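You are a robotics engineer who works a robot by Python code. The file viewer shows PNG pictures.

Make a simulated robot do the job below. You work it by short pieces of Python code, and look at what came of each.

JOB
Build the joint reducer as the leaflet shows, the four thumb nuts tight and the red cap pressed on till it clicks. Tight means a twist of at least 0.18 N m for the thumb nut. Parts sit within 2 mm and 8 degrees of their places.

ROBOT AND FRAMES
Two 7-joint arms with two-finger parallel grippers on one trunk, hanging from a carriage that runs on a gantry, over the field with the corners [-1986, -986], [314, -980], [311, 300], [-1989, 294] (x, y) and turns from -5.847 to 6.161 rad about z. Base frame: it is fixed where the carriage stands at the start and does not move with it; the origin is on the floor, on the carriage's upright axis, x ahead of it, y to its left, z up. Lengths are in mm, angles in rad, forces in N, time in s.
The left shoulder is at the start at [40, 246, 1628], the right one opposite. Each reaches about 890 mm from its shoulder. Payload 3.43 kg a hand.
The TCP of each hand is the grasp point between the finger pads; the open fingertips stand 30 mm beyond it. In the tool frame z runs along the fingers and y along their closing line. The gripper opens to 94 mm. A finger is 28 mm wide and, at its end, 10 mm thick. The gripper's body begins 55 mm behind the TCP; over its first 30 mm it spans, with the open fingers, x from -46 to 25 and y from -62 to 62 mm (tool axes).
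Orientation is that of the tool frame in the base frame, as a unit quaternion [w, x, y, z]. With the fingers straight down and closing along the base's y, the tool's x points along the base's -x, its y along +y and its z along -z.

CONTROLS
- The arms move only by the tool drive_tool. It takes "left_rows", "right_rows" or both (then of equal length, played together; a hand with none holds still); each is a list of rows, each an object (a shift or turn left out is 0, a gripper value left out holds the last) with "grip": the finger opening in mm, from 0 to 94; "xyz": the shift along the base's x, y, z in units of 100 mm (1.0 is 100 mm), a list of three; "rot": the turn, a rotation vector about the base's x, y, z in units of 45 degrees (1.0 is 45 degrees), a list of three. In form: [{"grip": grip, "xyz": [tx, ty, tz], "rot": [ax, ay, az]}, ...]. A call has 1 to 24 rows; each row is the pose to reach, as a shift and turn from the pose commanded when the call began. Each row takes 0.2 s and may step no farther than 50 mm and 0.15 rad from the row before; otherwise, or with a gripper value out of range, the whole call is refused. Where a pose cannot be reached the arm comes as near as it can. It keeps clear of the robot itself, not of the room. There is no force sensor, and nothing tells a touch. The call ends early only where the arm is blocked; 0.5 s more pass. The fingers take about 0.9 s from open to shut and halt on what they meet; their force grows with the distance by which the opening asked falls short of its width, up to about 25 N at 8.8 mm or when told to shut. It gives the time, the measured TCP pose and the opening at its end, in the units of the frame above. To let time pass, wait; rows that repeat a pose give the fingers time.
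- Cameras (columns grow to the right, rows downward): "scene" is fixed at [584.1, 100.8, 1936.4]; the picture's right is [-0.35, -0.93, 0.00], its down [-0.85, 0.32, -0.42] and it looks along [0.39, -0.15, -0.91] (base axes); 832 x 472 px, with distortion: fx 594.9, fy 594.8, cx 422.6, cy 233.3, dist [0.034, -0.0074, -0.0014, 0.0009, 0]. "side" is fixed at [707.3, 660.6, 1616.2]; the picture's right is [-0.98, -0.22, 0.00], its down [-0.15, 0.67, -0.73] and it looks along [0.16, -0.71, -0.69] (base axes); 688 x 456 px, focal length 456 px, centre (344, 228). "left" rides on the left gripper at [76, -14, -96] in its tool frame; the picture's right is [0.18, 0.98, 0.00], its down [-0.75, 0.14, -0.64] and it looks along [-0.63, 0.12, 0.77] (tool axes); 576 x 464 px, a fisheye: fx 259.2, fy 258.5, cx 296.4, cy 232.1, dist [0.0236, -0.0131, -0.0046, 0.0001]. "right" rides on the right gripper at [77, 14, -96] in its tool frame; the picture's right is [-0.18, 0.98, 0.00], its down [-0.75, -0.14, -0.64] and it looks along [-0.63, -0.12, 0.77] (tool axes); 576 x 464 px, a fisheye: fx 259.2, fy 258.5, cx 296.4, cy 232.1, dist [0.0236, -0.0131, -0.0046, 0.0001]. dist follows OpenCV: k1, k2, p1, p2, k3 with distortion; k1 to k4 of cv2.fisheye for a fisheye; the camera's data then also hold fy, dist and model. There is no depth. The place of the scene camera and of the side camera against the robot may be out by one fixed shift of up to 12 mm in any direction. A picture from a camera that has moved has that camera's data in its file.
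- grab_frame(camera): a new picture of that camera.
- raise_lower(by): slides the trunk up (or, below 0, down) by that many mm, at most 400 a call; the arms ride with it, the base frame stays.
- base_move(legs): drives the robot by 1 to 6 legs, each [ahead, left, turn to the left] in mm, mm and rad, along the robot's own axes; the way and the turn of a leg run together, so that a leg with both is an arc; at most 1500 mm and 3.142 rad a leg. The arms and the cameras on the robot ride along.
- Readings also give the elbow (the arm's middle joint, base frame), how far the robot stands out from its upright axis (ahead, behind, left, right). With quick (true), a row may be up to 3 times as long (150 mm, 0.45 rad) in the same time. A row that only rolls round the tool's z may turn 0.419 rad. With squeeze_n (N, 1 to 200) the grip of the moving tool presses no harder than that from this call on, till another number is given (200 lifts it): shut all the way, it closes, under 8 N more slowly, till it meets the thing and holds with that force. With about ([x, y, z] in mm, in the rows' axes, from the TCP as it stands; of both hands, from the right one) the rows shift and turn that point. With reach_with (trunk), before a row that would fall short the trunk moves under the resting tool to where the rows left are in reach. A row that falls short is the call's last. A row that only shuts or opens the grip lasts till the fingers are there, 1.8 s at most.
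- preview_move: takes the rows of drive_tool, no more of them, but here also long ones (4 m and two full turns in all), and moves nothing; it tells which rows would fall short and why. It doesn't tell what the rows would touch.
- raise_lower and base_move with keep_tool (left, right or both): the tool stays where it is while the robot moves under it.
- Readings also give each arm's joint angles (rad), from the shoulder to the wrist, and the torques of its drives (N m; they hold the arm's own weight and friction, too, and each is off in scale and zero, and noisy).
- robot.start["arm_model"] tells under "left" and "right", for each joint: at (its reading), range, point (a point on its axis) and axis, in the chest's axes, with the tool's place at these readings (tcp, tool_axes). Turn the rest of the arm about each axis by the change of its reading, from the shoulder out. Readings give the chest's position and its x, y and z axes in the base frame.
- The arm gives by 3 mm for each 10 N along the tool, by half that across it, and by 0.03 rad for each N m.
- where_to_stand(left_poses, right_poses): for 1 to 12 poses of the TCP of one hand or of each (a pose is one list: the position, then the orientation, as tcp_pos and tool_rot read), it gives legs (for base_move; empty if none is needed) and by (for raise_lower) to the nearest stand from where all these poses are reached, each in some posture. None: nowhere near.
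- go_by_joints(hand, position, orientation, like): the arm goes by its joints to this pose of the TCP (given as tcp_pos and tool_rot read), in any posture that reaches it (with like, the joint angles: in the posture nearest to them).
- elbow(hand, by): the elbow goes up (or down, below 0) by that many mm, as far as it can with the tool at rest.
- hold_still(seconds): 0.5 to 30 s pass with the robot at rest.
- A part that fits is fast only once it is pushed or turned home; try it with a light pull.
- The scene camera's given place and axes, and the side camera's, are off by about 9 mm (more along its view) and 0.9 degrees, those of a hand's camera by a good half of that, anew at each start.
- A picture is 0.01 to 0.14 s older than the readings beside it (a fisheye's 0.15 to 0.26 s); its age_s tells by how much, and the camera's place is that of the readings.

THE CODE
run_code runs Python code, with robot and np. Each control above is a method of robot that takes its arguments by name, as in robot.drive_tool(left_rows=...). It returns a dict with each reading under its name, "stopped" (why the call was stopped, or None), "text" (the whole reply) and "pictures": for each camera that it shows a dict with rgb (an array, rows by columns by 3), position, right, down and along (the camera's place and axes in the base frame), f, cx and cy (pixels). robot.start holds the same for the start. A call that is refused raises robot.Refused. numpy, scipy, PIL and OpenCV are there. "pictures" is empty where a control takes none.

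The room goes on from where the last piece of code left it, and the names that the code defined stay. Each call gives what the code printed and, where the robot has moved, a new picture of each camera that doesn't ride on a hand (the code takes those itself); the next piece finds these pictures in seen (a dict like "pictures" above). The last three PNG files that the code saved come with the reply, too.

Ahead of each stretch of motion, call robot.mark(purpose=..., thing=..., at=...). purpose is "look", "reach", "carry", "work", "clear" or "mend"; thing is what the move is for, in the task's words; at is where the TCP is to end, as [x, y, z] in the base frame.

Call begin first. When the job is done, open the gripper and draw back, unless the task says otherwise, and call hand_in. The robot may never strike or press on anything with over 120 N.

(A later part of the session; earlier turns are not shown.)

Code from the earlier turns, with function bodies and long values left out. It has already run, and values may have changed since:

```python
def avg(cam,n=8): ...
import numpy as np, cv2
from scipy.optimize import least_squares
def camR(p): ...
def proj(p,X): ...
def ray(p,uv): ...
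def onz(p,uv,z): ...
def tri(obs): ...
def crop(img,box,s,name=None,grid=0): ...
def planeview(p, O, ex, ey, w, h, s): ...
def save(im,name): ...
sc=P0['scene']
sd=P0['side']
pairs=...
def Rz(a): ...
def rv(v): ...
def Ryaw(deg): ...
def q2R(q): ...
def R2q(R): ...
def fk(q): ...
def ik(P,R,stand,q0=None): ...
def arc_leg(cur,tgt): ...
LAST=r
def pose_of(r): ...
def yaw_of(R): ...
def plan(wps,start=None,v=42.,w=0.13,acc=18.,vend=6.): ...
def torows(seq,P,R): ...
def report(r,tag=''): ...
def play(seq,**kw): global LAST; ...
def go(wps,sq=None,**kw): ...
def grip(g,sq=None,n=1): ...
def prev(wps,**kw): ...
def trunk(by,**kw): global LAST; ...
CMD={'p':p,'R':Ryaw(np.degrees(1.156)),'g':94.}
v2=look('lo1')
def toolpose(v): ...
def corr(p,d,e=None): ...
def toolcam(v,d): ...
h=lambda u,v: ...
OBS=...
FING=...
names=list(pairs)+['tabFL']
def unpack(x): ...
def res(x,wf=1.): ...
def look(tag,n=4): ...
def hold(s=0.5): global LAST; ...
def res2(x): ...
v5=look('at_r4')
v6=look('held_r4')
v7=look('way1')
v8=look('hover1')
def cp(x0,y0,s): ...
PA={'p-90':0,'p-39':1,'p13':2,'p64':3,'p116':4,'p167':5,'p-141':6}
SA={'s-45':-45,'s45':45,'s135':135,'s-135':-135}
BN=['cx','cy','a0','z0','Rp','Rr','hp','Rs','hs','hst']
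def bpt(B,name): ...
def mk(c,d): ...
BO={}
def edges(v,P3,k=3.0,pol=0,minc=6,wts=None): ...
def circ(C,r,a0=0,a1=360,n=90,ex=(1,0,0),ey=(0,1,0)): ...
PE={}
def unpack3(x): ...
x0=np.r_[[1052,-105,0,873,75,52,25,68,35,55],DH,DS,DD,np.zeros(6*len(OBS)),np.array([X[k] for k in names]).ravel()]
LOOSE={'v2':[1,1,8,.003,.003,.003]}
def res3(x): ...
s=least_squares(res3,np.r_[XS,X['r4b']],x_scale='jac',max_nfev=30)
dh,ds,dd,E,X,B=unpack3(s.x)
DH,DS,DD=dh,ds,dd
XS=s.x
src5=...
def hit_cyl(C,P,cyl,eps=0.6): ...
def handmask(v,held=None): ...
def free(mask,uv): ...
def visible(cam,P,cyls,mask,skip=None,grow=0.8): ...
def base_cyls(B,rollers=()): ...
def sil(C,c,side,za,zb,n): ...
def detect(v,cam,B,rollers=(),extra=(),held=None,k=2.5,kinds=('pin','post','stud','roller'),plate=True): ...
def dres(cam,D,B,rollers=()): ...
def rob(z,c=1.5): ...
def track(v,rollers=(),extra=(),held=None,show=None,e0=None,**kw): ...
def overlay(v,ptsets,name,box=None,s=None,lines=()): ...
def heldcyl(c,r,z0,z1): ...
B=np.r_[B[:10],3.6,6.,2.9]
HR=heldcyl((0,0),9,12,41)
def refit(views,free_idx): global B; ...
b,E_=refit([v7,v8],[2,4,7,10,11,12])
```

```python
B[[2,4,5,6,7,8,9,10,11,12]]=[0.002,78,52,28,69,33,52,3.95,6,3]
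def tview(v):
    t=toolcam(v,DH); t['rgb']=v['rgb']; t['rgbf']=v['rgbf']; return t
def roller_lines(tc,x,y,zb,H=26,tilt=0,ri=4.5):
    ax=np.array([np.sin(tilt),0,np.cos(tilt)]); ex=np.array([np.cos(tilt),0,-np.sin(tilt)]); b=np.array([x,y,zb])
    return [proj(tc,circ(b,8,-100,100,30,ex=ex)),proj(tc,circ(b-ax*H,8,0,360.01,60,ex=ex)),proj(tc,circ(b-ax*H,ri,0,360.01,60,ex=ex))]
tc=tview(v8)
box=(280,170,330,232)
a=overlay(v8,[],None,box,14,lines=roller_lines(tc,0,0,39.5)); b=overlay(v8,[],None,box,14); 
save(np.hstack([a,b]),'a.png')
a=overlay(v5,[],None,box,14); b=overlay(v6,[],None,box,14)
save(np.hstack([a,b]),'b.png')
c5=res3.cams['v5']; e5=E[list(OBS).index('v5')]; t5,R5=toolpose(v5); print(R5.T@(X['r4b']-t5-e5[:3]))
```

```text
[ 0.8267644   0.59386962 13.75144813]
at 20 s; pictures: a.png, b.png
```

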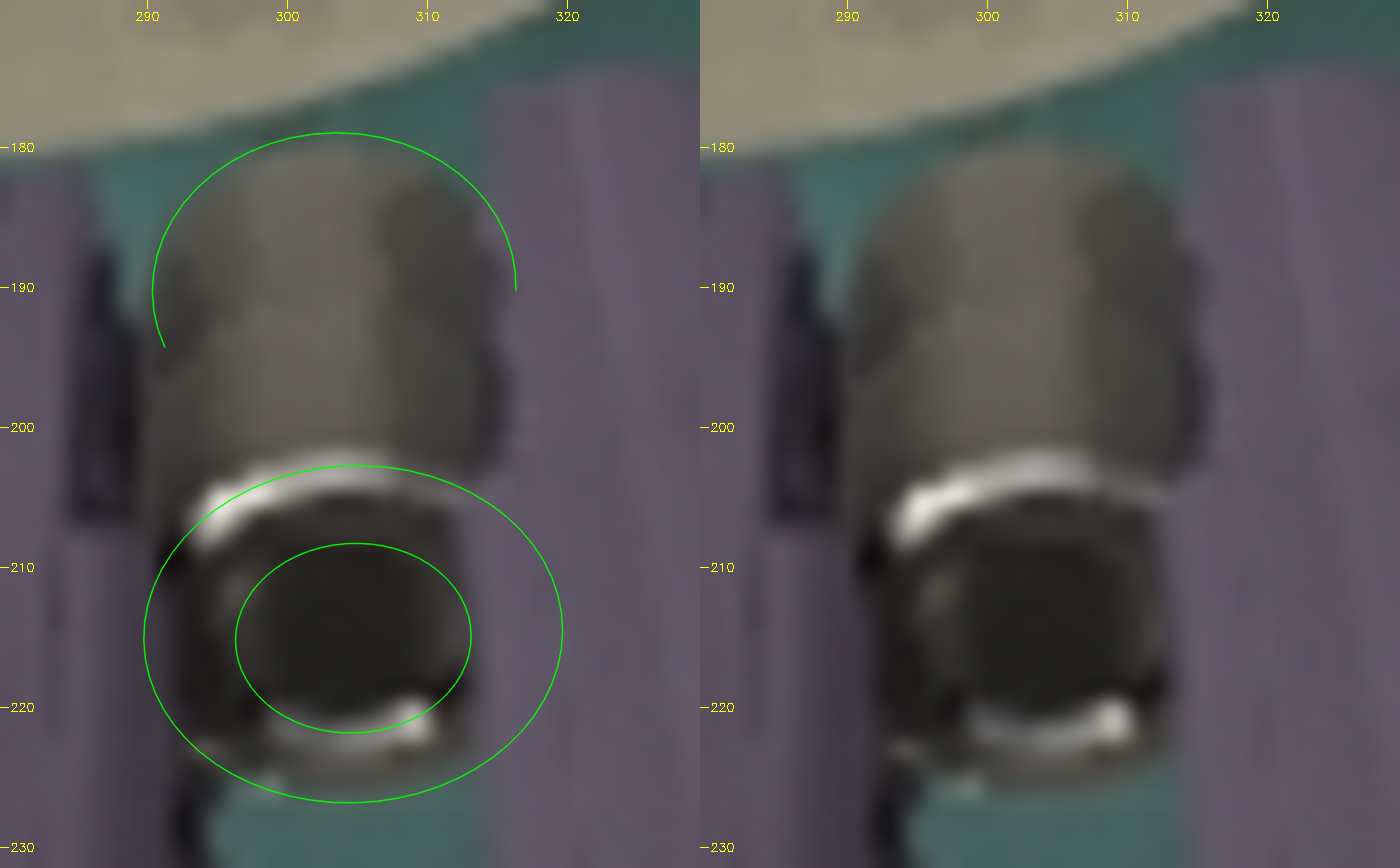

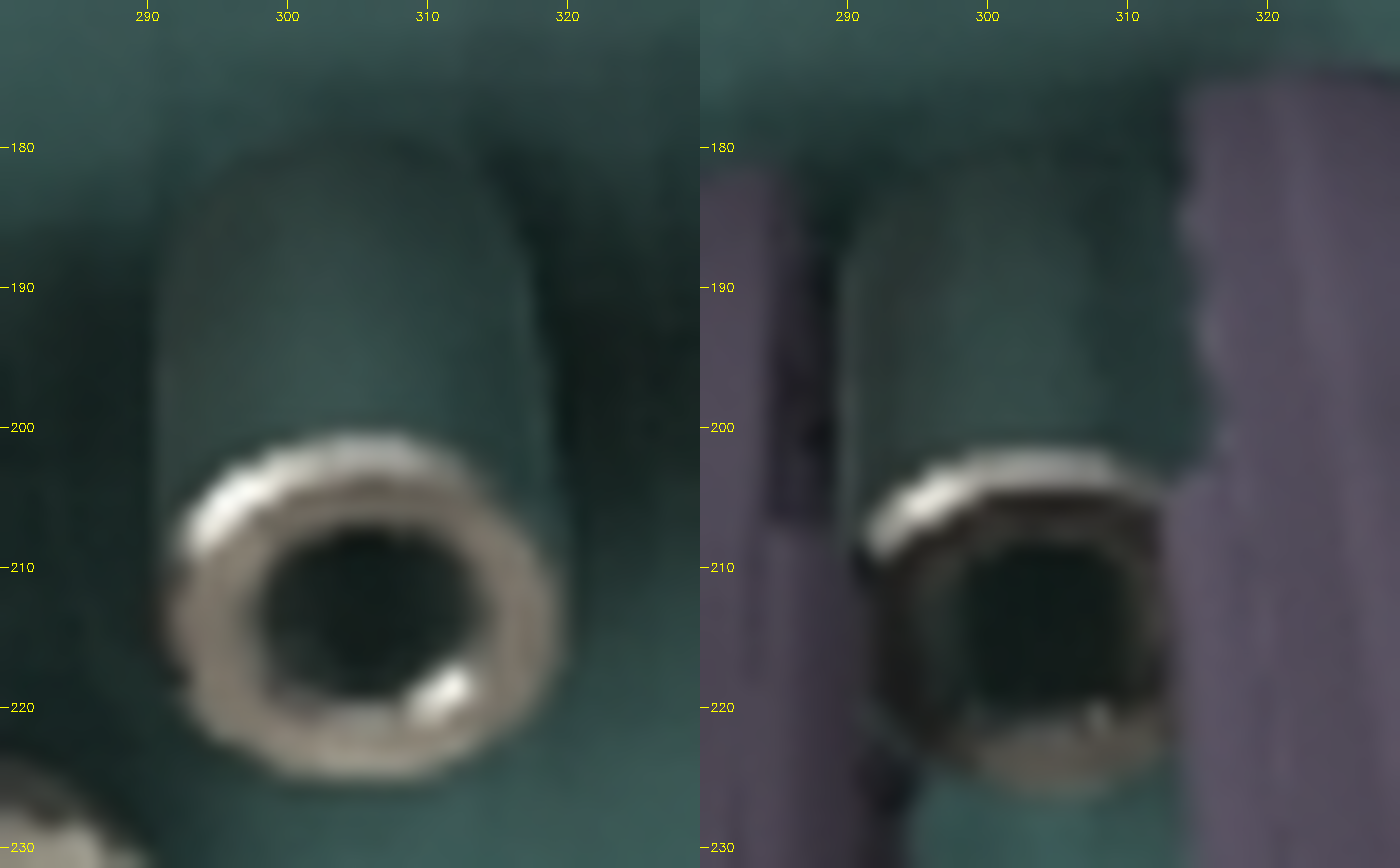

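```python
tc=toolcam(v2,DH)
def onx(tc,uv,x):
    d=ray(tc,uv); return tc['position']+d*(x-tc['position'][0])/d[0]
for uv in [(345.3,171),(360,170.5),(363,174),(372,194),(382,195.5),(390,212),(398,235),(405,248),(412,260),(386,267),(421,271)]:
    print(uv,(onx(tc,uv,14)-[0,25,0]).round(1))
for uv in [(256.3,186.6),(241,191),(233.5,216),(223,220),(215,250),(202,287),(253,213),(250,212)]:
    print(uv,(onx(tc,uv,14)+[0,25,0]).round(1))
print({k:bpt(B,k+':t').round(1) for k in list(PA)+list(SA)})
```

```text
(345.3, 171) [14.   0.7 29.9]
(360, 170.5) [14.   8.6 28.1]
(363, 174) [14.   9.3 23.6]
(372, 194) [14.   9.1  3.2]
(382, 195.5) [14.  13.4  0.8]
(390, 212) [ 14.   13.3 -12.4]
(398, 235) [ 14.   12.2 -27.2]
(405, 248) [ 14.   12.7 -34.5]
(412, 260) [ 14.   13.3 -40.7]
(386, 267) [ 14.    3.5 -41.9]
(421, 271) [ 14.   14.8 -46.2]
(256.3, 186.6) [14.   0.1 28.8]
(241, 191) [14.  -8.8 27. ]
(233.5, 216) [14.  -8.5  3. ]
(223, 220) [ 14.  -13.7   1.1]
(215, 250) [ 14.  -12.7 -20.5]
(202, 287) [ 14.  -13.5 -40.6]
(253, 213) [14.   1.7  2.7]
(250, 212) [14. -0.  4.]
{'p-90': array([1054.2, -160.2,  900.1]), 'p-39': array([1094.8, -140.5,  900.1]), 'p13': array([1104.7,  -96.5,  900.1]), 'p64': array([1076.5,  -61.3,  900.1]), 'p116': array([1031.4,  -61.4,  900.1]), 'p167': array([1003.3,  -96.7,  900.1]), 'p-141': array([1013.5, -140.7,  900.1]), 's-45': array([1103. , -156.9,  924.1]), 's45': array([1102.8,  -59.3,  924.1]), 's135': array([1005.2,  -59.5,  924.1]), 's-135': array([1005.4, -157.1,  924.1])}
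at 20 s; pictures: none, as the robot has not moved
```

```python
hb=np.array([0.1,-0.35,39.7])
def heldpt(v,hb): return v['T']+v['TR']@hb
tgt=bpt(B,'p13:t')+[0,0,4]
d=tgt-heldpt(v8,hb); print(d)
go([dict(p=CMD['p']+d*[1,1,0.6],r=10),dict(p=CMD['p']+d,v=15)],vend=3)
v9=look('hov_p13'); track(v9,held=HR,show='a.png'); print('miss',heldpt(v9,hb)-tgt)
overlay(v9,[],'b.png',(270,150,340,232),14,lines=roller_lines(tview(v9),hb[0],hb[1],hb[2]))
```

```text
[  0.33016222  -2.64922247 -36.69494823]
[3 rows] t 20.9 tcp [1105.6  -94.6  943.3] err [ 1.3  1.  -0. ] rerr [-0.002 -0.004  0.002] gap 14.9 q [-0.03  1.69 -1.31  1.05 -0.29  0.62  2.59] tq [1.89, 25.6, 0.91, -5.51, 0.29, -0.03, 0.15] chest 1388.5 
look hov_p13 10 n 4 of 5 tcp [1104.16  -94.78  943.5 ] err [-0.17  0.87  0.19] [-0.0009 -0.0037  0.0001]
track hov_p13 e [ 0.39 -0.63  0.66] [ 0.0005  0.0018 -0.0008] n 231 med 0.15 tool [1104.55  -95.42  944.16]
miss [-0.20723022  0.73443865  0.32312893]
at 21 s; pictures: scene, side, a.png, b.png
```

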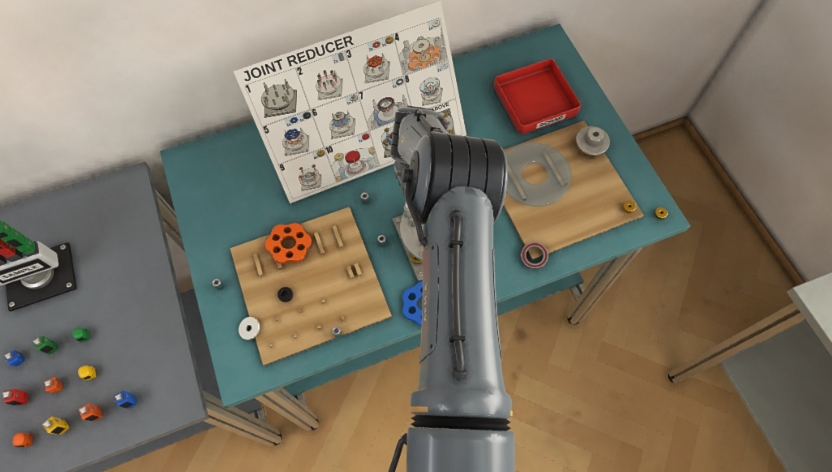

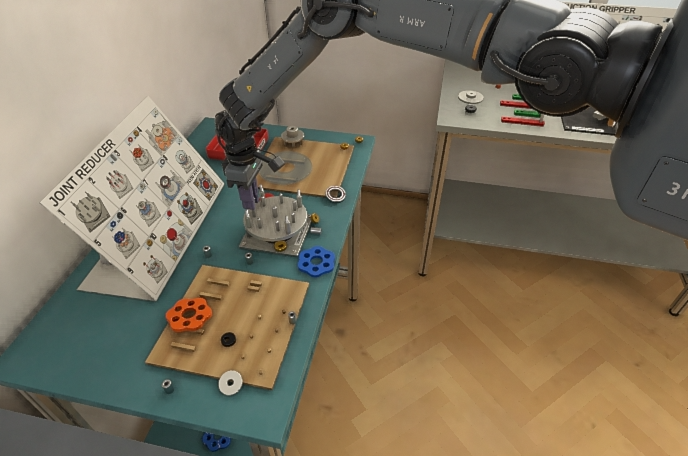

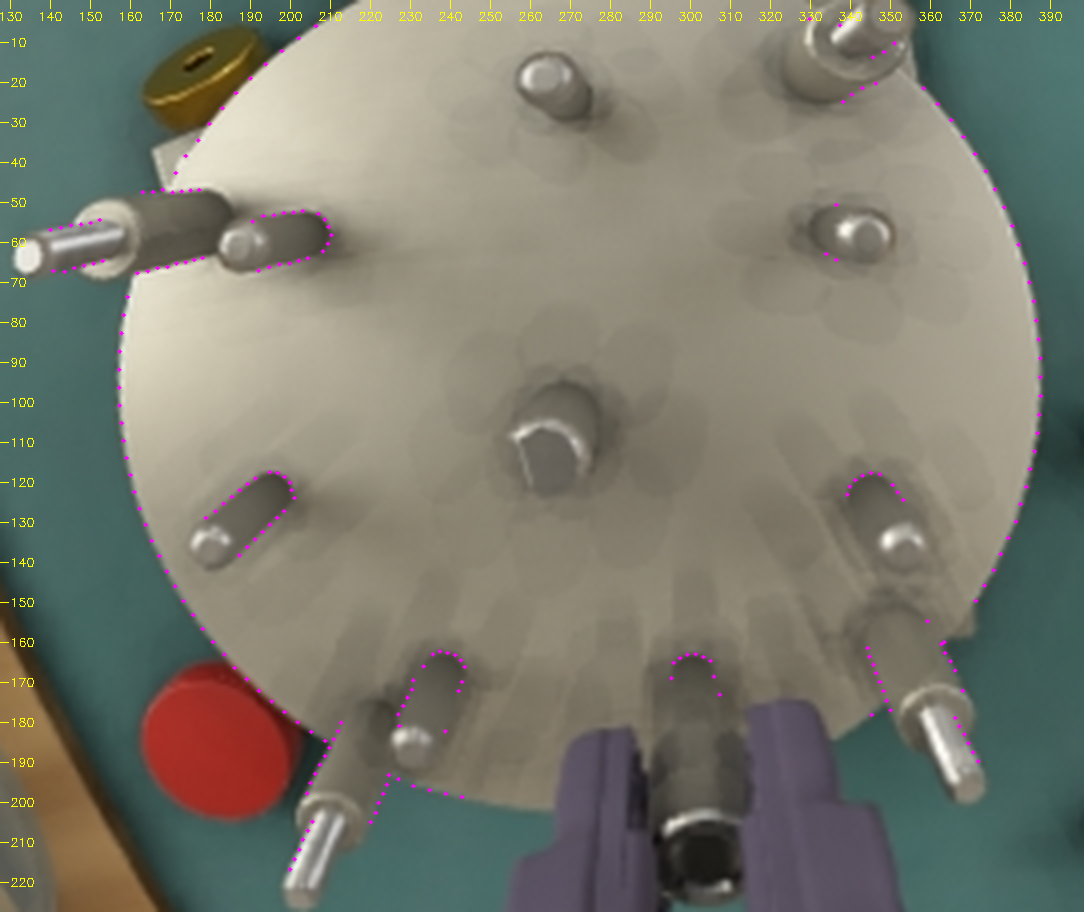

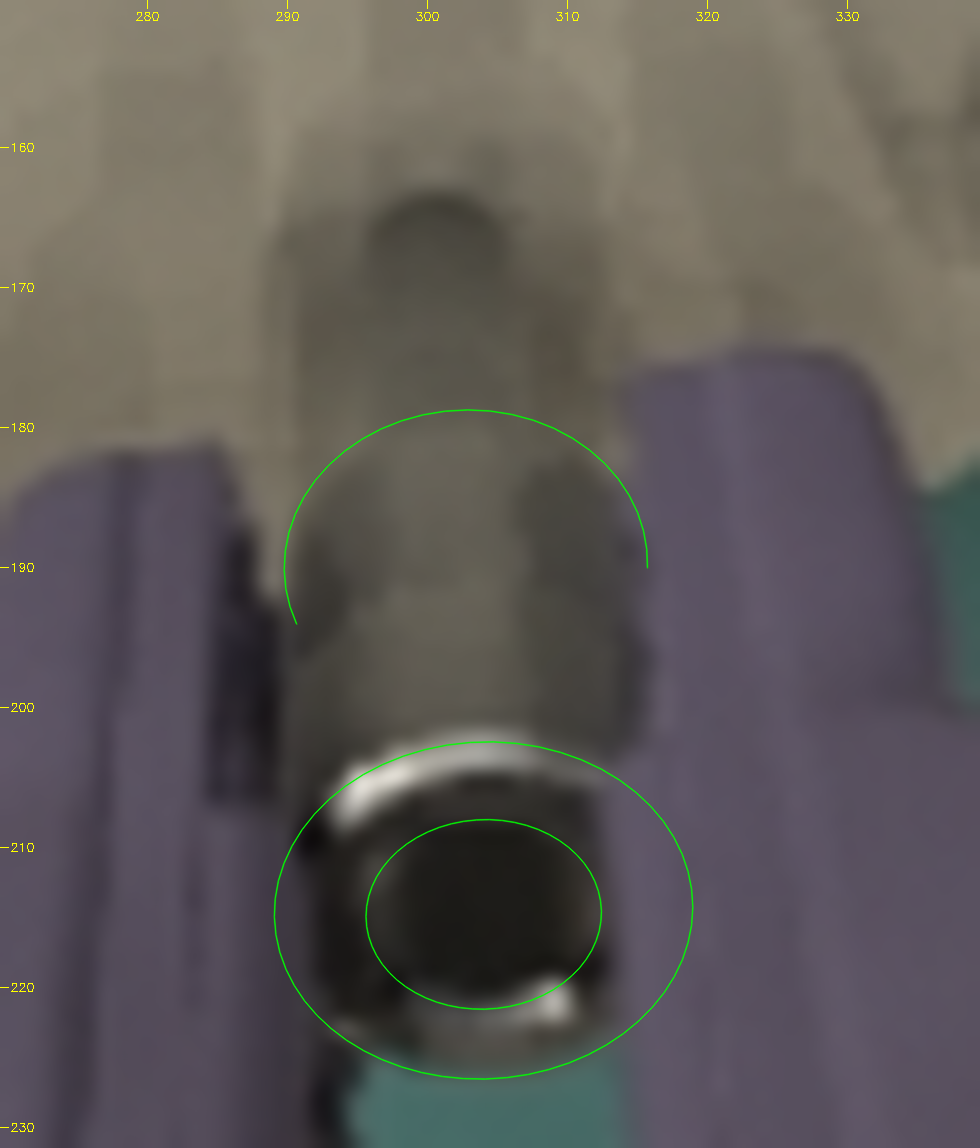

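```python
m=heldpt(v9,hb)-tgt
go([dict(p=CMD['p']-m*[1,1,0]+[0,0,-2],r=1,v=6),dict(p=CMD['p']-m*[1,1,0]+[0,0,-12],v=5)],vend=3)
v10=look('in_p13'); track(v10,held=HR); print('miss',heldpt(v10,hb)-bpt(B,'p13:t'))
overlay(v10,[],'b.png',(270,150,340,232),14,lines=roller_lines(tview(v10),hb[0],hb[1],hb[2]));
```

```text
[3 rows] t 21.9 tcp [1104.   -96.6  929.8] err [-0.5 -0.2 -1.5] rerr [-0.002 -0.004  0.002] gap 14.9 q [-0.03  1.65 -1.3   1.01 -0.3   0.62  2.57] tq [2.27, 25.49, 1.28, -5.87, 0.16, -0.01, 0.09] chest 1388.5 
look in_p13 11 n 4 of 5 tcp [1105.34  -96.04  930.93] err [ 0.8   0.35 -0.37] [-0.0015 -0.0054  0.0013]
track in_p13 e [ 0.03 -0.15  1.32] [ 0.0011  0.0027 -0.0012] n 242 med 0.14 tool [1105.37  -96.18  932.25]
miss [ 0.63272373 -0.02963804 -7.59104286]
at 22 s; pictures: scene, side, b.png
```

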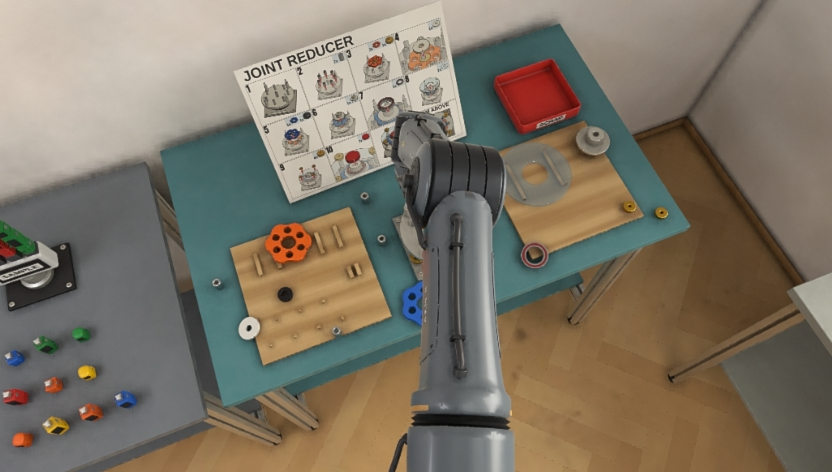

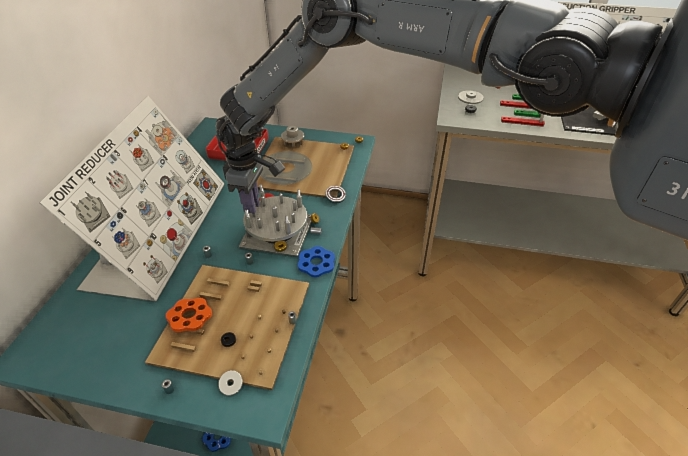

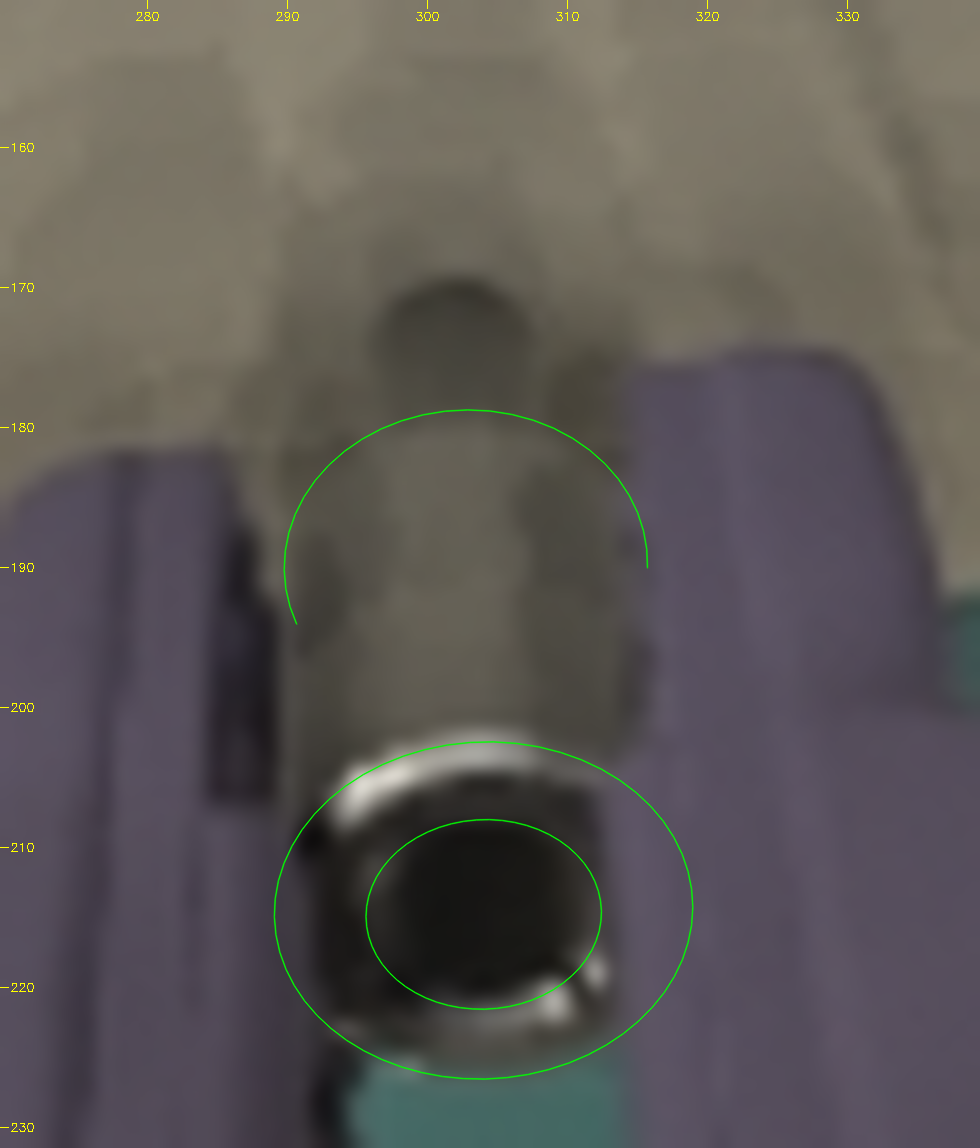

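```python
go([dict(p=CMD['p']+[-0.3,0,-20.2],v=12)],vend=3)
v11=look('seat_p13'); track(v11,held=HR,rollers=('p13',)); print('miss',heldpt(v11,hb)-bpt(B,'p13:b'))
a=overlay(v11,[],None,(270,150,340,232),9,lines=roller_lines(tview(v11),hb[0],hb[1],hb[2]))
robot.mark(purpose='clear',thing='roller',at=(CMD['p']+[0,0,55]).tolist())
grip(24)
v12=look('rel_p13'); b=overlay(v12,[],None,(270,150,340,232),9); save(np.hstack([a,b]),'a.png')
ON=['p13']
robot.mark(purpose='reach',thing='roller',at=[1085.6,5.4,856])
W=[dict(p=CMD['p']+[0,0,60],r=12,v=30),dict(p=[1087,-5,972],R=Ryaw(8),g=36,r=25),dict(p=[1085.6,5.4,890],R=Ryaw(10))]
prev(W); go(W)
v13=look('pre_r2'); crop(v13['rgb'],(0,0,576,464),2,'b.png')
```

```text
[2 rows] t 22.7 tcp [1104.5  -94.5  908.7] err [ 0.3  1.9 -2.4] rerr [-0.002 -0.002  0.002] gap 14.9 q [-0.02  1.58 -1.27  0.94 -0.34  0.61  2.53] tq [2.23, 24.82, 1.39, -6.26, 0.34, -0.15, 0.07] chest 1388.5 
look seat_p13 12 n 4 of 5 tcp [1105.58  -95.13  911.16] err [1.34 1.26 0.05] [-0.0021 -0.003  -0.0003]
track seat_p13 e [-0.   -1.11  2.32] [ 0.0012  0.0018 -0.0004] n 254 med 0.14 tool [1105.58  -96.23  913.47]
miss [ 0.78481235 -0.0981648   1.63382107]
[1 rows] t 23.4 tcp [1104.5  -94.4  908.6] err [ 0.3  2.  -2.5] rerr [-0.002 -0.002  0.002] gap 24.0 q [-0.02  1.58 -1.27  0.94 -0.34  0.61  2.53] tq [1.71, 25.18, 1.37, -5.59, 0.33, 0.04, 0.13] chest 1388.5 
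look rel_p13 13 n 4 of 5 tcp [1105.6   -95.01  911.07] err [ 1.37  1.37 -0.03] [-0.0021 -0.0032 -0.0001]
8 rows: every row is in reach
[8 rows] t 25.6 tcp [1087.9    4.6  889.1] err [ 2.3 -0.8 -0.9] rerr [ 0.002  0.002 -0.002] gap 35.8 q [-0.04  1.53 -0.92  1.06 -0.67  0.37  2.25] tq [3.38, 24.09, 3.48, -2.99, 0.29, 0.06, 0.13] chest 1388.5 
look pre_r2 14 n 4 of 5 tcp [1086.06    5.06  891.2 ] err [ 0.46 -0.34  1.2 ] [ 0.0016  0.0001 -0.0036]
at 26 s; pictures: scene, side, a.png, b.png
```

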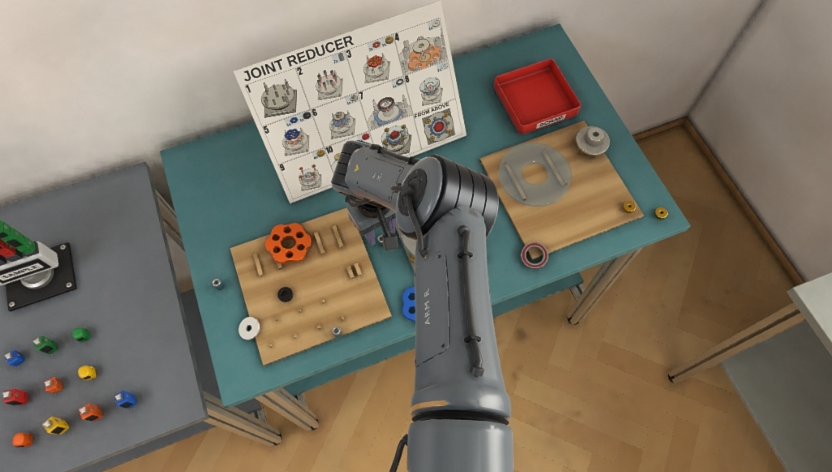

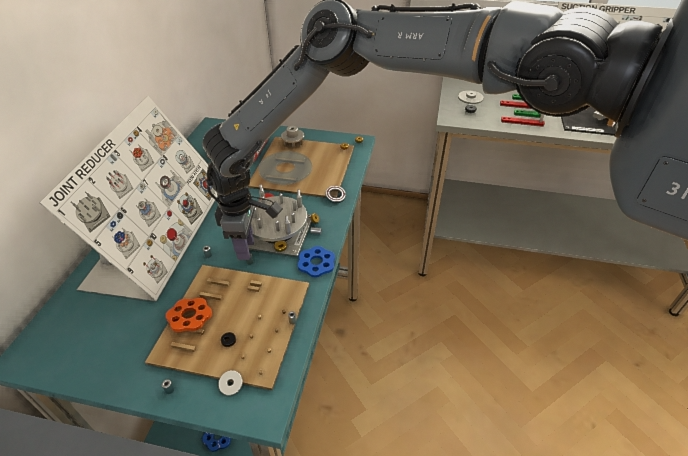

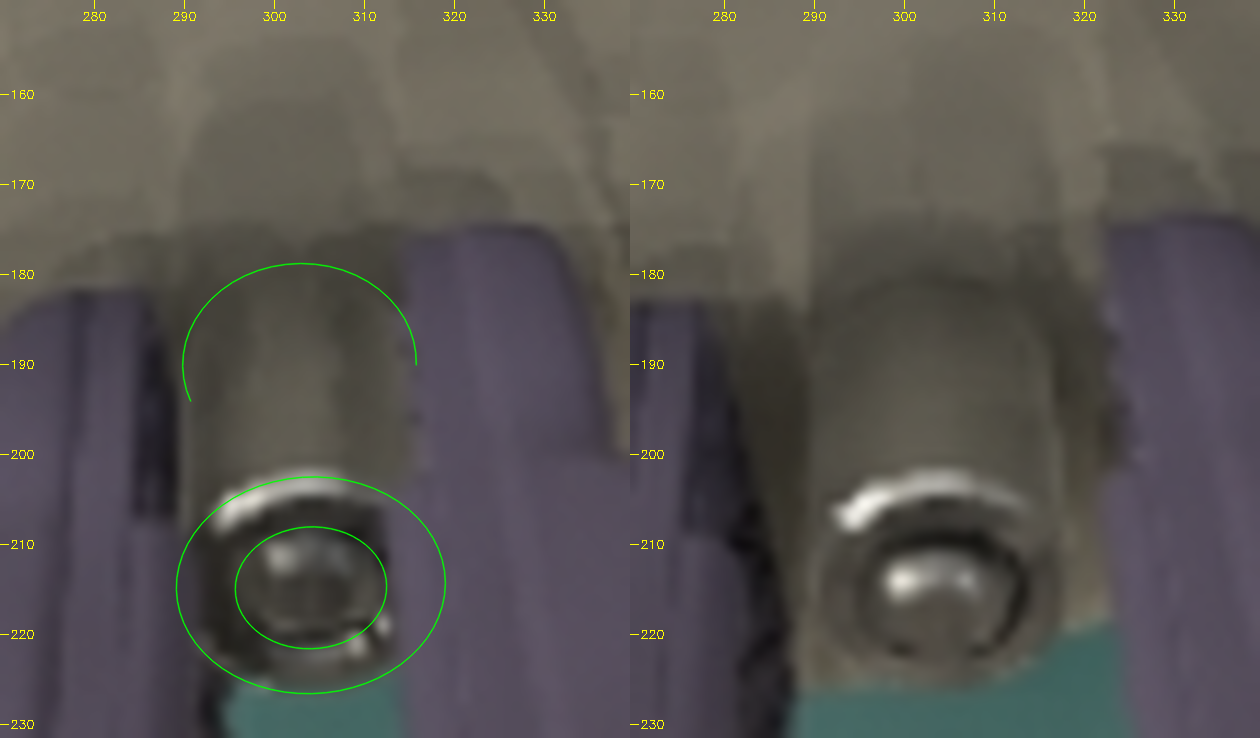

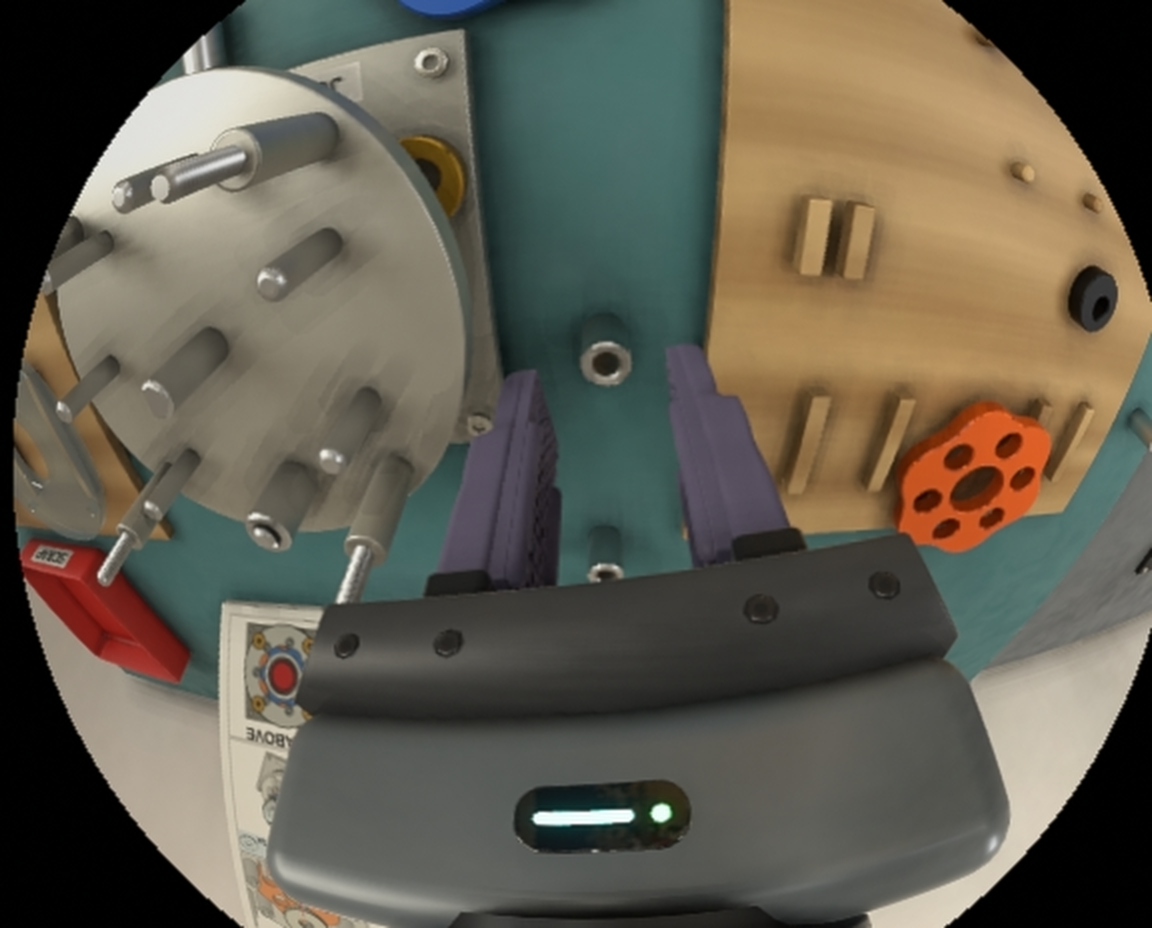

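```python
tc=toolcam(v2,DH)
def onzt(tc,uv,z):
    d=ray(tc,uv); return tc['position']+d*(z-tc['position'][2])/d[2]
for uv in [(163,302),(454,267),(148,350),(478,316),(134,425),(504,410),(470,330),(152,358)]:
    print(uv,onx(tc,uv,25).round(1),onx(tc,uv,22).round(1))
track(v12,rollers=('p13',)); track(v13,rollers=('p13',),show='a.png')
c=corr(v13,DH,v13['e']); print(onz(c,h(605,363),841))
crop(robot.grab_frame(camera='side')['pictures']['side']['rgb'],(195,170,315,280),9,'b.png');
```

```text
(163, 302) [ 25.  -44.2 -55.2] [ 22.  -47.1 -52.9]
(454, 267) [ 25.   45.2 -55.6] [ 22.   47.1 -53.3]
(148, 350) [ 25.  -43.7 -72.8] [ 22.  -46.6 -71.4]
(478, 316) [ 25.   45.2 -72.5] [ 22.   47.1 -71.1]
(134, 425) [ 25.  -41.8 -95.7] [ 22.  -44.6 -95.6]
(504, 410) [ 25.   43.4 -97.4] [ 22.   45.1 -97.4]
(470, 330) [ 25.   41.5 -75.6] [ 22.   43.2 -74.3]
(152, 358) [ 25.  -41.3 -75.2] [ 22. -44. -74.]
track rel_p13 e [ 0.13 -1.04 -0.06] [ 0.0015  0.0029 -0.0014] n 270 med 0.16 tool [1105.74  -96.05  911.01]
track pre_r2 e [ 1.2   0.43 -1.63] [-0.0004  0.002  -0.0017] n 356 med 0.17 tool [1087.26    5.49  889.56]
[1085.673232      5.08150121  841.        ]
at 26 s; pictures: a.png, b.png
```

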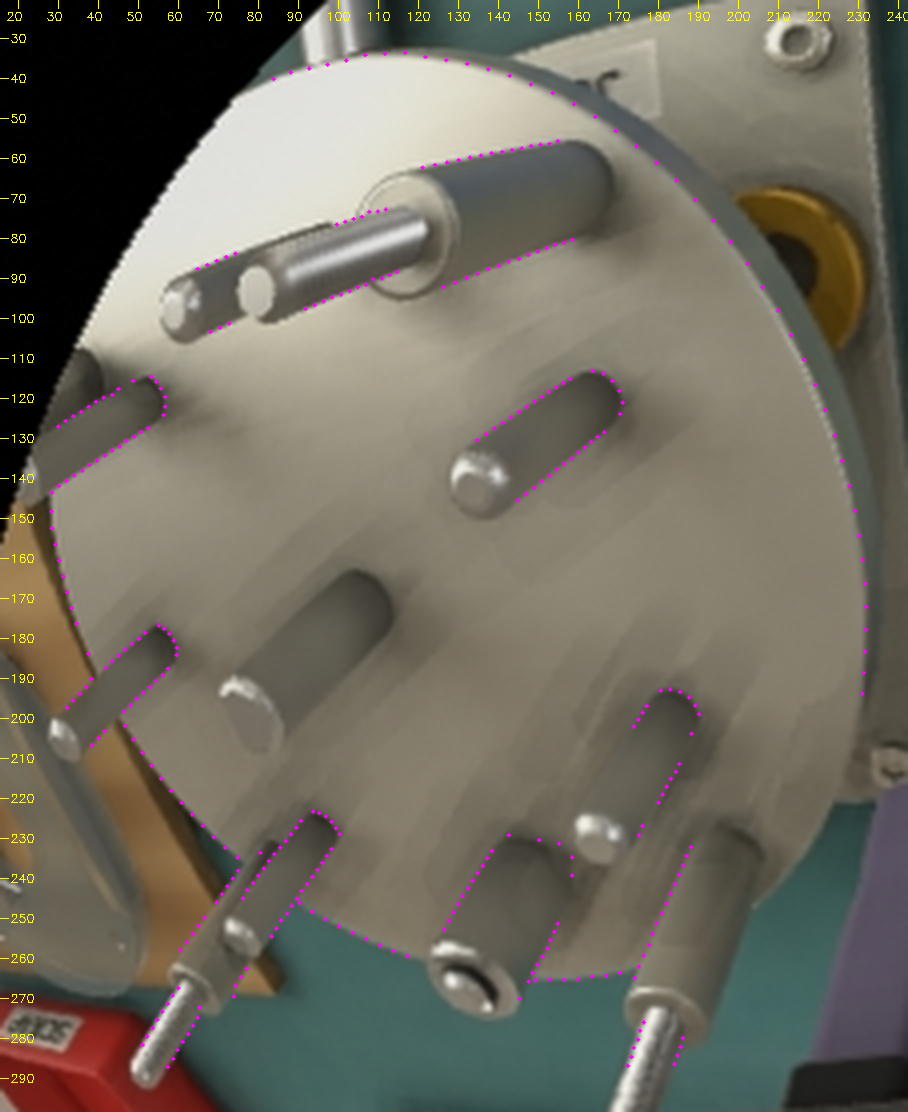

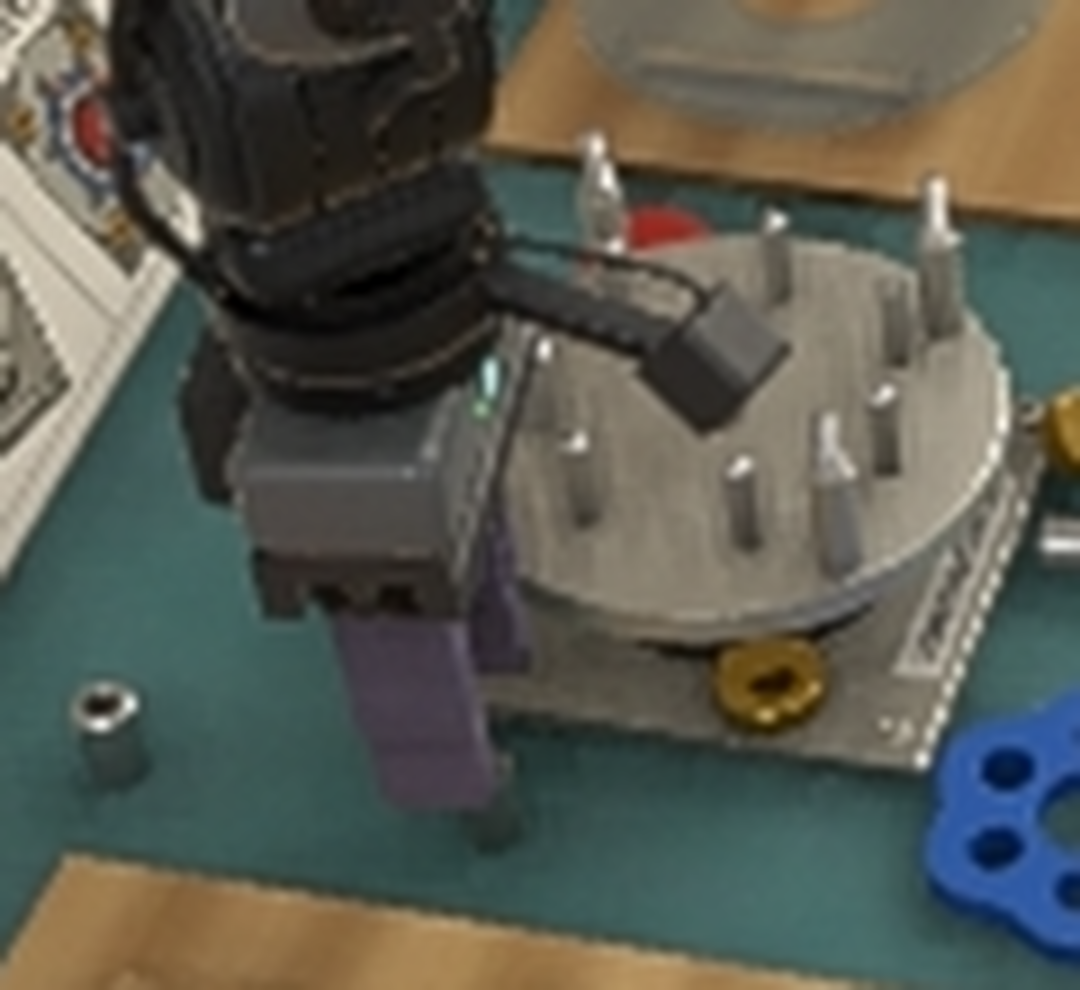

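```python
def arcpeak(v,u0=301,u1=307,va=192,vb=212):
    col=v['rgbf'][va:vb,u0:u1].mean((1,2)); j=int(np.argmax(col)); w=np.clip(col[j-2:j+3]-np.min(col[j-2:j+3]),0,None)**2
    return va+j+(w@np.arange(-2,3))/w.sum()
REFPK=arcpeak(v8); print(REFPK,arcpeak(v6),arcpeak(v9))
def inhand_roller(v,ztop):
    tc=toolcam(v,DH); pk=arcpeak(v)
    ref=proj(tc,[0.1+8,-0.35,13.7])[1]
    xs=np.linspace(-8,8,161); vs=proj(tc,np.stack([xs+8,0*xs-.35,0*xs+ztop],1))[:,1]
    x=np.interp(-(ref+pk-REFPK),-vs,xs); return np.array([x,-0.35,ztop+26])
def settle(tag):
    hold(0.5); return look(tag)
def ztool(v):
    # height of the TCP from the three sources
    return np.mean([v['tcp'][2],v['cmd'][0][2],LAST['right_tcp_pos'][2]])
d=np.array([1085.67,5.08+.35,855])-v13['T']
go([dict(p=CMD['p']+d*[1,1,.4],r=5,g=32),dict(p=CMD['p']+d,v=18)])
grip(0)
v=look('held_r2'); track(v,rollers=ON,held=HR); print(ztool(v))
hb=inhand_roller(v,v['T'][2]-841); print(hb)
pin='p64'; tgt=bpt(B,pin+':t')+[0,0,4]; Rw=Ryaw(10); P=tgt-Rw@hb
robot.mark(purpose='carry',thing='roller',at=(P-[0,0,32]).tolist())
go([dict(p=CMD['p']+[0,3,115],r=25),dict(p=P+[0,0,24],R=Rw,r=15),dict(p=P,v=20)])
v=settle('hov_'+pin); track(v,rollers=ON,held=HR,show='a.png'); print('miss',heldpt(v,hb)-tgt,arcpeak(v))
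overlay(v,[],'b.png',(270,150,340,232),10,lines=roller_lines(tview(v),hb[0],hb[1],hb[2]));
```

```text
203.15948766955216 202.9704748757229 203.17752840521567
[3 rows] t 26.8 tcp [1084.7    4.4  853.7] err [ 0.7 -0.9 -1.7] rerr [ 0.002  0.002 -0.002] gap 31.8 q [ 0.02  1.41 -0.92  0.93 -0.71  0.34  2.15] tq [3.75, 23.72, 3.72, -2.86, 0.25, 0.01, 0.13] chest 1388.5 
[1 rows] t 27.6 tcp [1084.6    4.4  853.7] err [ 0.6 -0.9 -1.7] rerr [ 0.002  0.002 -0.002] gap 14.4 q [ 0.02  1.41 -0.92  0.93 -0.71  0.34  2.15] tq [4.52, 23.3, 3.59, -2.94, 0.17, 0.07, 0.08] chest 1388.5 
look held_r2 15 n 4 of 5 tcp [1084.87    5.51  854.58] err [ 0.86  0.16 -0.86] [ 0.0006 -0.0011 -0.003 ]
track held_r2 e [ 0.42 -1.33  0.03] [ 0.0004  0.0009 -0.0027] n 268 med 0.21 tool [1085.29    4.17  854.61]
854.5729721124084
[-1.45602769 -0.35       39.61229296]
[7 rows] t 29.5 tcp [1075.4  -63.8  941.6] err [ 0.4 -2.6 -2.2] rerr [ 0.002  0.002 -0.002] gap 14.4 q [-0.11  1.77 -1.23  1.26 -0.26  0.51  2.5 ] tq [2.32, 24.09, 1.46, -4.56, 0.12, -0.01, 0.1] chest 1387.2 
look hov_p64 16 n 4 of 5 tcp [1076.75  -63.8   941.95] err [ 1.71 -2.6  -1.8 ] [ 0.0017 -0.0019 -0.0044]
track hov_p64 e [-0.26  0.56  1.28] [-0.0004  0.0014  0.0016] n 220 med 0.14 tool [1076.5   -63.25  943.22]
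miss [ 1.48099335 -1.99609489 -0.52607529] 205.6236715013591
at 30 s; pictures: scene, side, a.png, b.png
```

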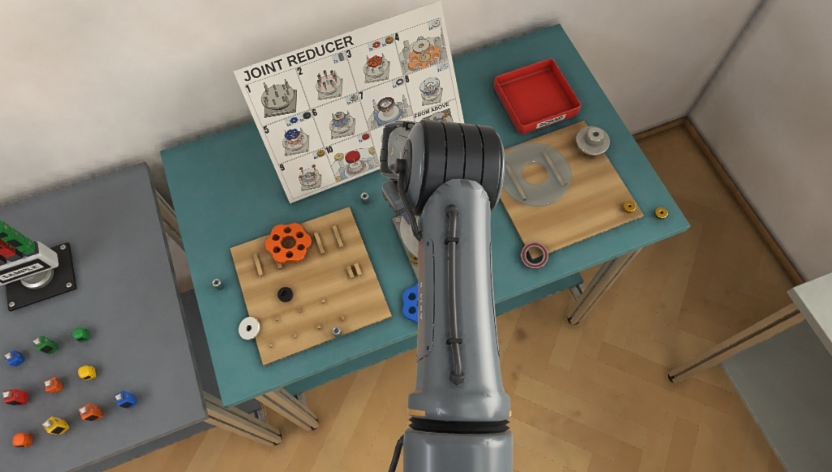

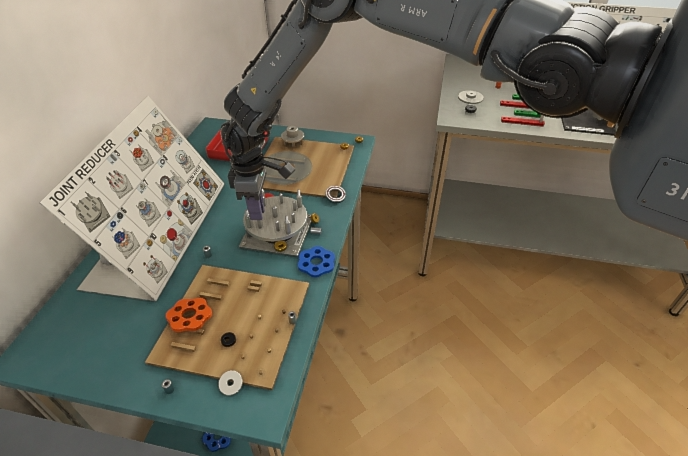

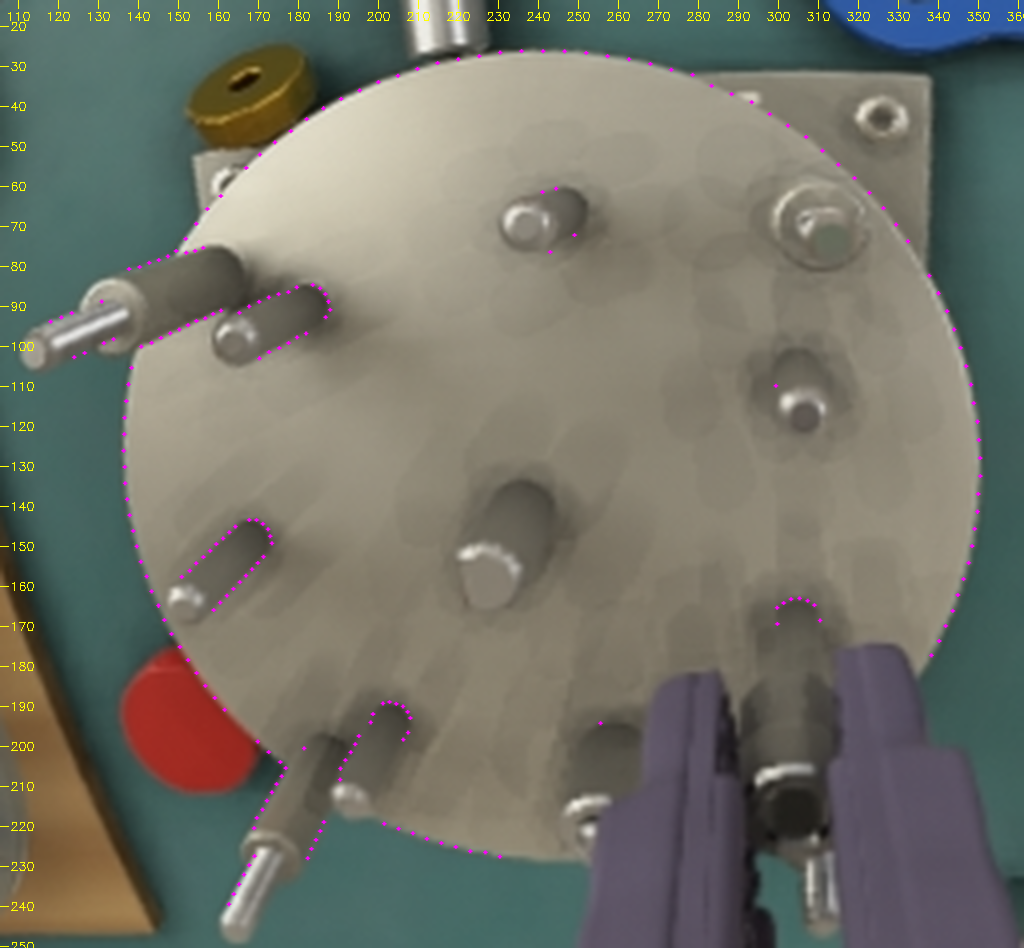

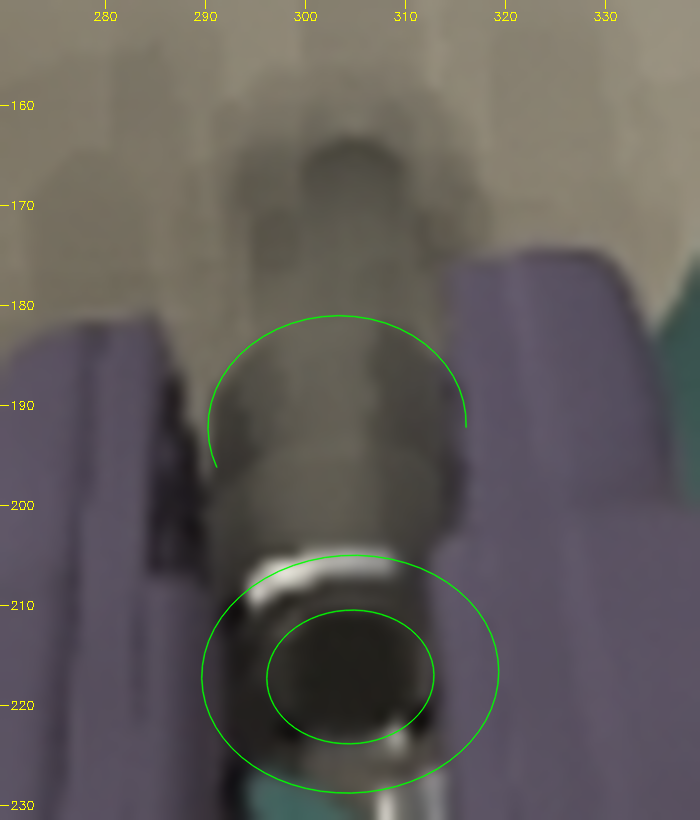

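```python
def align(v,hb,tgt,dz,tag,held=HR,**kw):
    m=heldpt(v,hb)-tgt
    go([dict(p=CMD['p']-m*[1,1,0]+[0,0,dz],v=6)],vend=3)
    v=settle(tag); track(v,rollers=ON,held=held,**kw); m=heldpt(v,hb)-tgt; print('miss',m.round(2)); return v,m
v,m=align(v,hb,bpt(B,pin+':t'),-2,'al_'+pin)
def insert_roller(v,hb,pin):
    m=heldpt(v,hb)-bpt(B,pin+':b'); P=CMD['p']-m*[1,1,0]
    go([dict(p=P+[0,0,-7],v=6,r=1),dict(p=P+[0,0,-m[2]+0.3],v=12)],vend=3)
if np.hypot(*m[:2])<1.1:
    insert_roller(v,hb,pin); grip(23); ON.append(pin)
    v=look('rel_'+pin); track(v,rollers=ON); print('miss',heldpt(v,hb)-bpt(B,pin+':b'))
    overlay(v,[],'b.png',(270,150,340,232),10,lines=roller_lines(tview(v),hb[0],hb[1],hb[2]));
```

```text
[1 rows] t 30.6 tcp [1075.9  -61.3  941. ] err [ 2.3 -2.1 -0.8] rerr [ 0.002  0.002 -0.002] gap 14.4 q [-0.11  1.77 -1.23  1.26 -0.26  0.5   2.5 ] tq [2.62, 23.46, 1.15, -4.89, 0.19, 0.08, 0.12] chest 1387.2 
look al_p64 17 n 4 of 5 tcp [1075.44  -60.06  941.76] err [ 1.89 -0.85  0.01] [ 0.0003 -0.0008 -0.0047]
track al_p64 e [-0.07 -0.35  0.1 ] [-0.0002  0.001   0.0012] n 233 med 0.16 tool [1075.38  -60.41  941.86]
miss [0.33 0.8  2.11]
[4 rows] t 32.2 tcp [1074.6  -60.5  912.8] err [ 1.4 -0.5  0.9] rerr [ 0.    -0.002 -0.002] gap 14.4 q [-0.11  1.69 -1.19  1.19 -0.3   0.48  2.46] tq [2.15, 21.45, 1.81, -3.0, 0.13, 0.67, 0.11] chest 1387.2 
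[1 rows] t 33.0 tcp [1072.5  -59.8  911.8] err [-0.7  0.2 -0.1] rerr [ 0.    -0.002 -0.002] gap 23.0 q [-0.11  1.69 -1.2   1.2  -0.3   0.47  2.46] tq [2.71, 24.21, 1.38, -4.84, 0.21, 0.13, 0.06] chest 1387.2 
look rel_p64 18 n 4 of 5 tcp [1073.23  -60.48  912.47] err [ 0.   -0.47  0.53] [ 0.0007 -0.0048 -0.0041]
track rel_p64 e [-0.12  0.88 -0.88] [0.0003 0.0029 0.0005] n 296 med 0.18 tool [1073.11  -59.6   911.59]
miss [-1.85759203  1.64344388 -0.15839242]
at 33 s; pictures: scene, side, b.png
```

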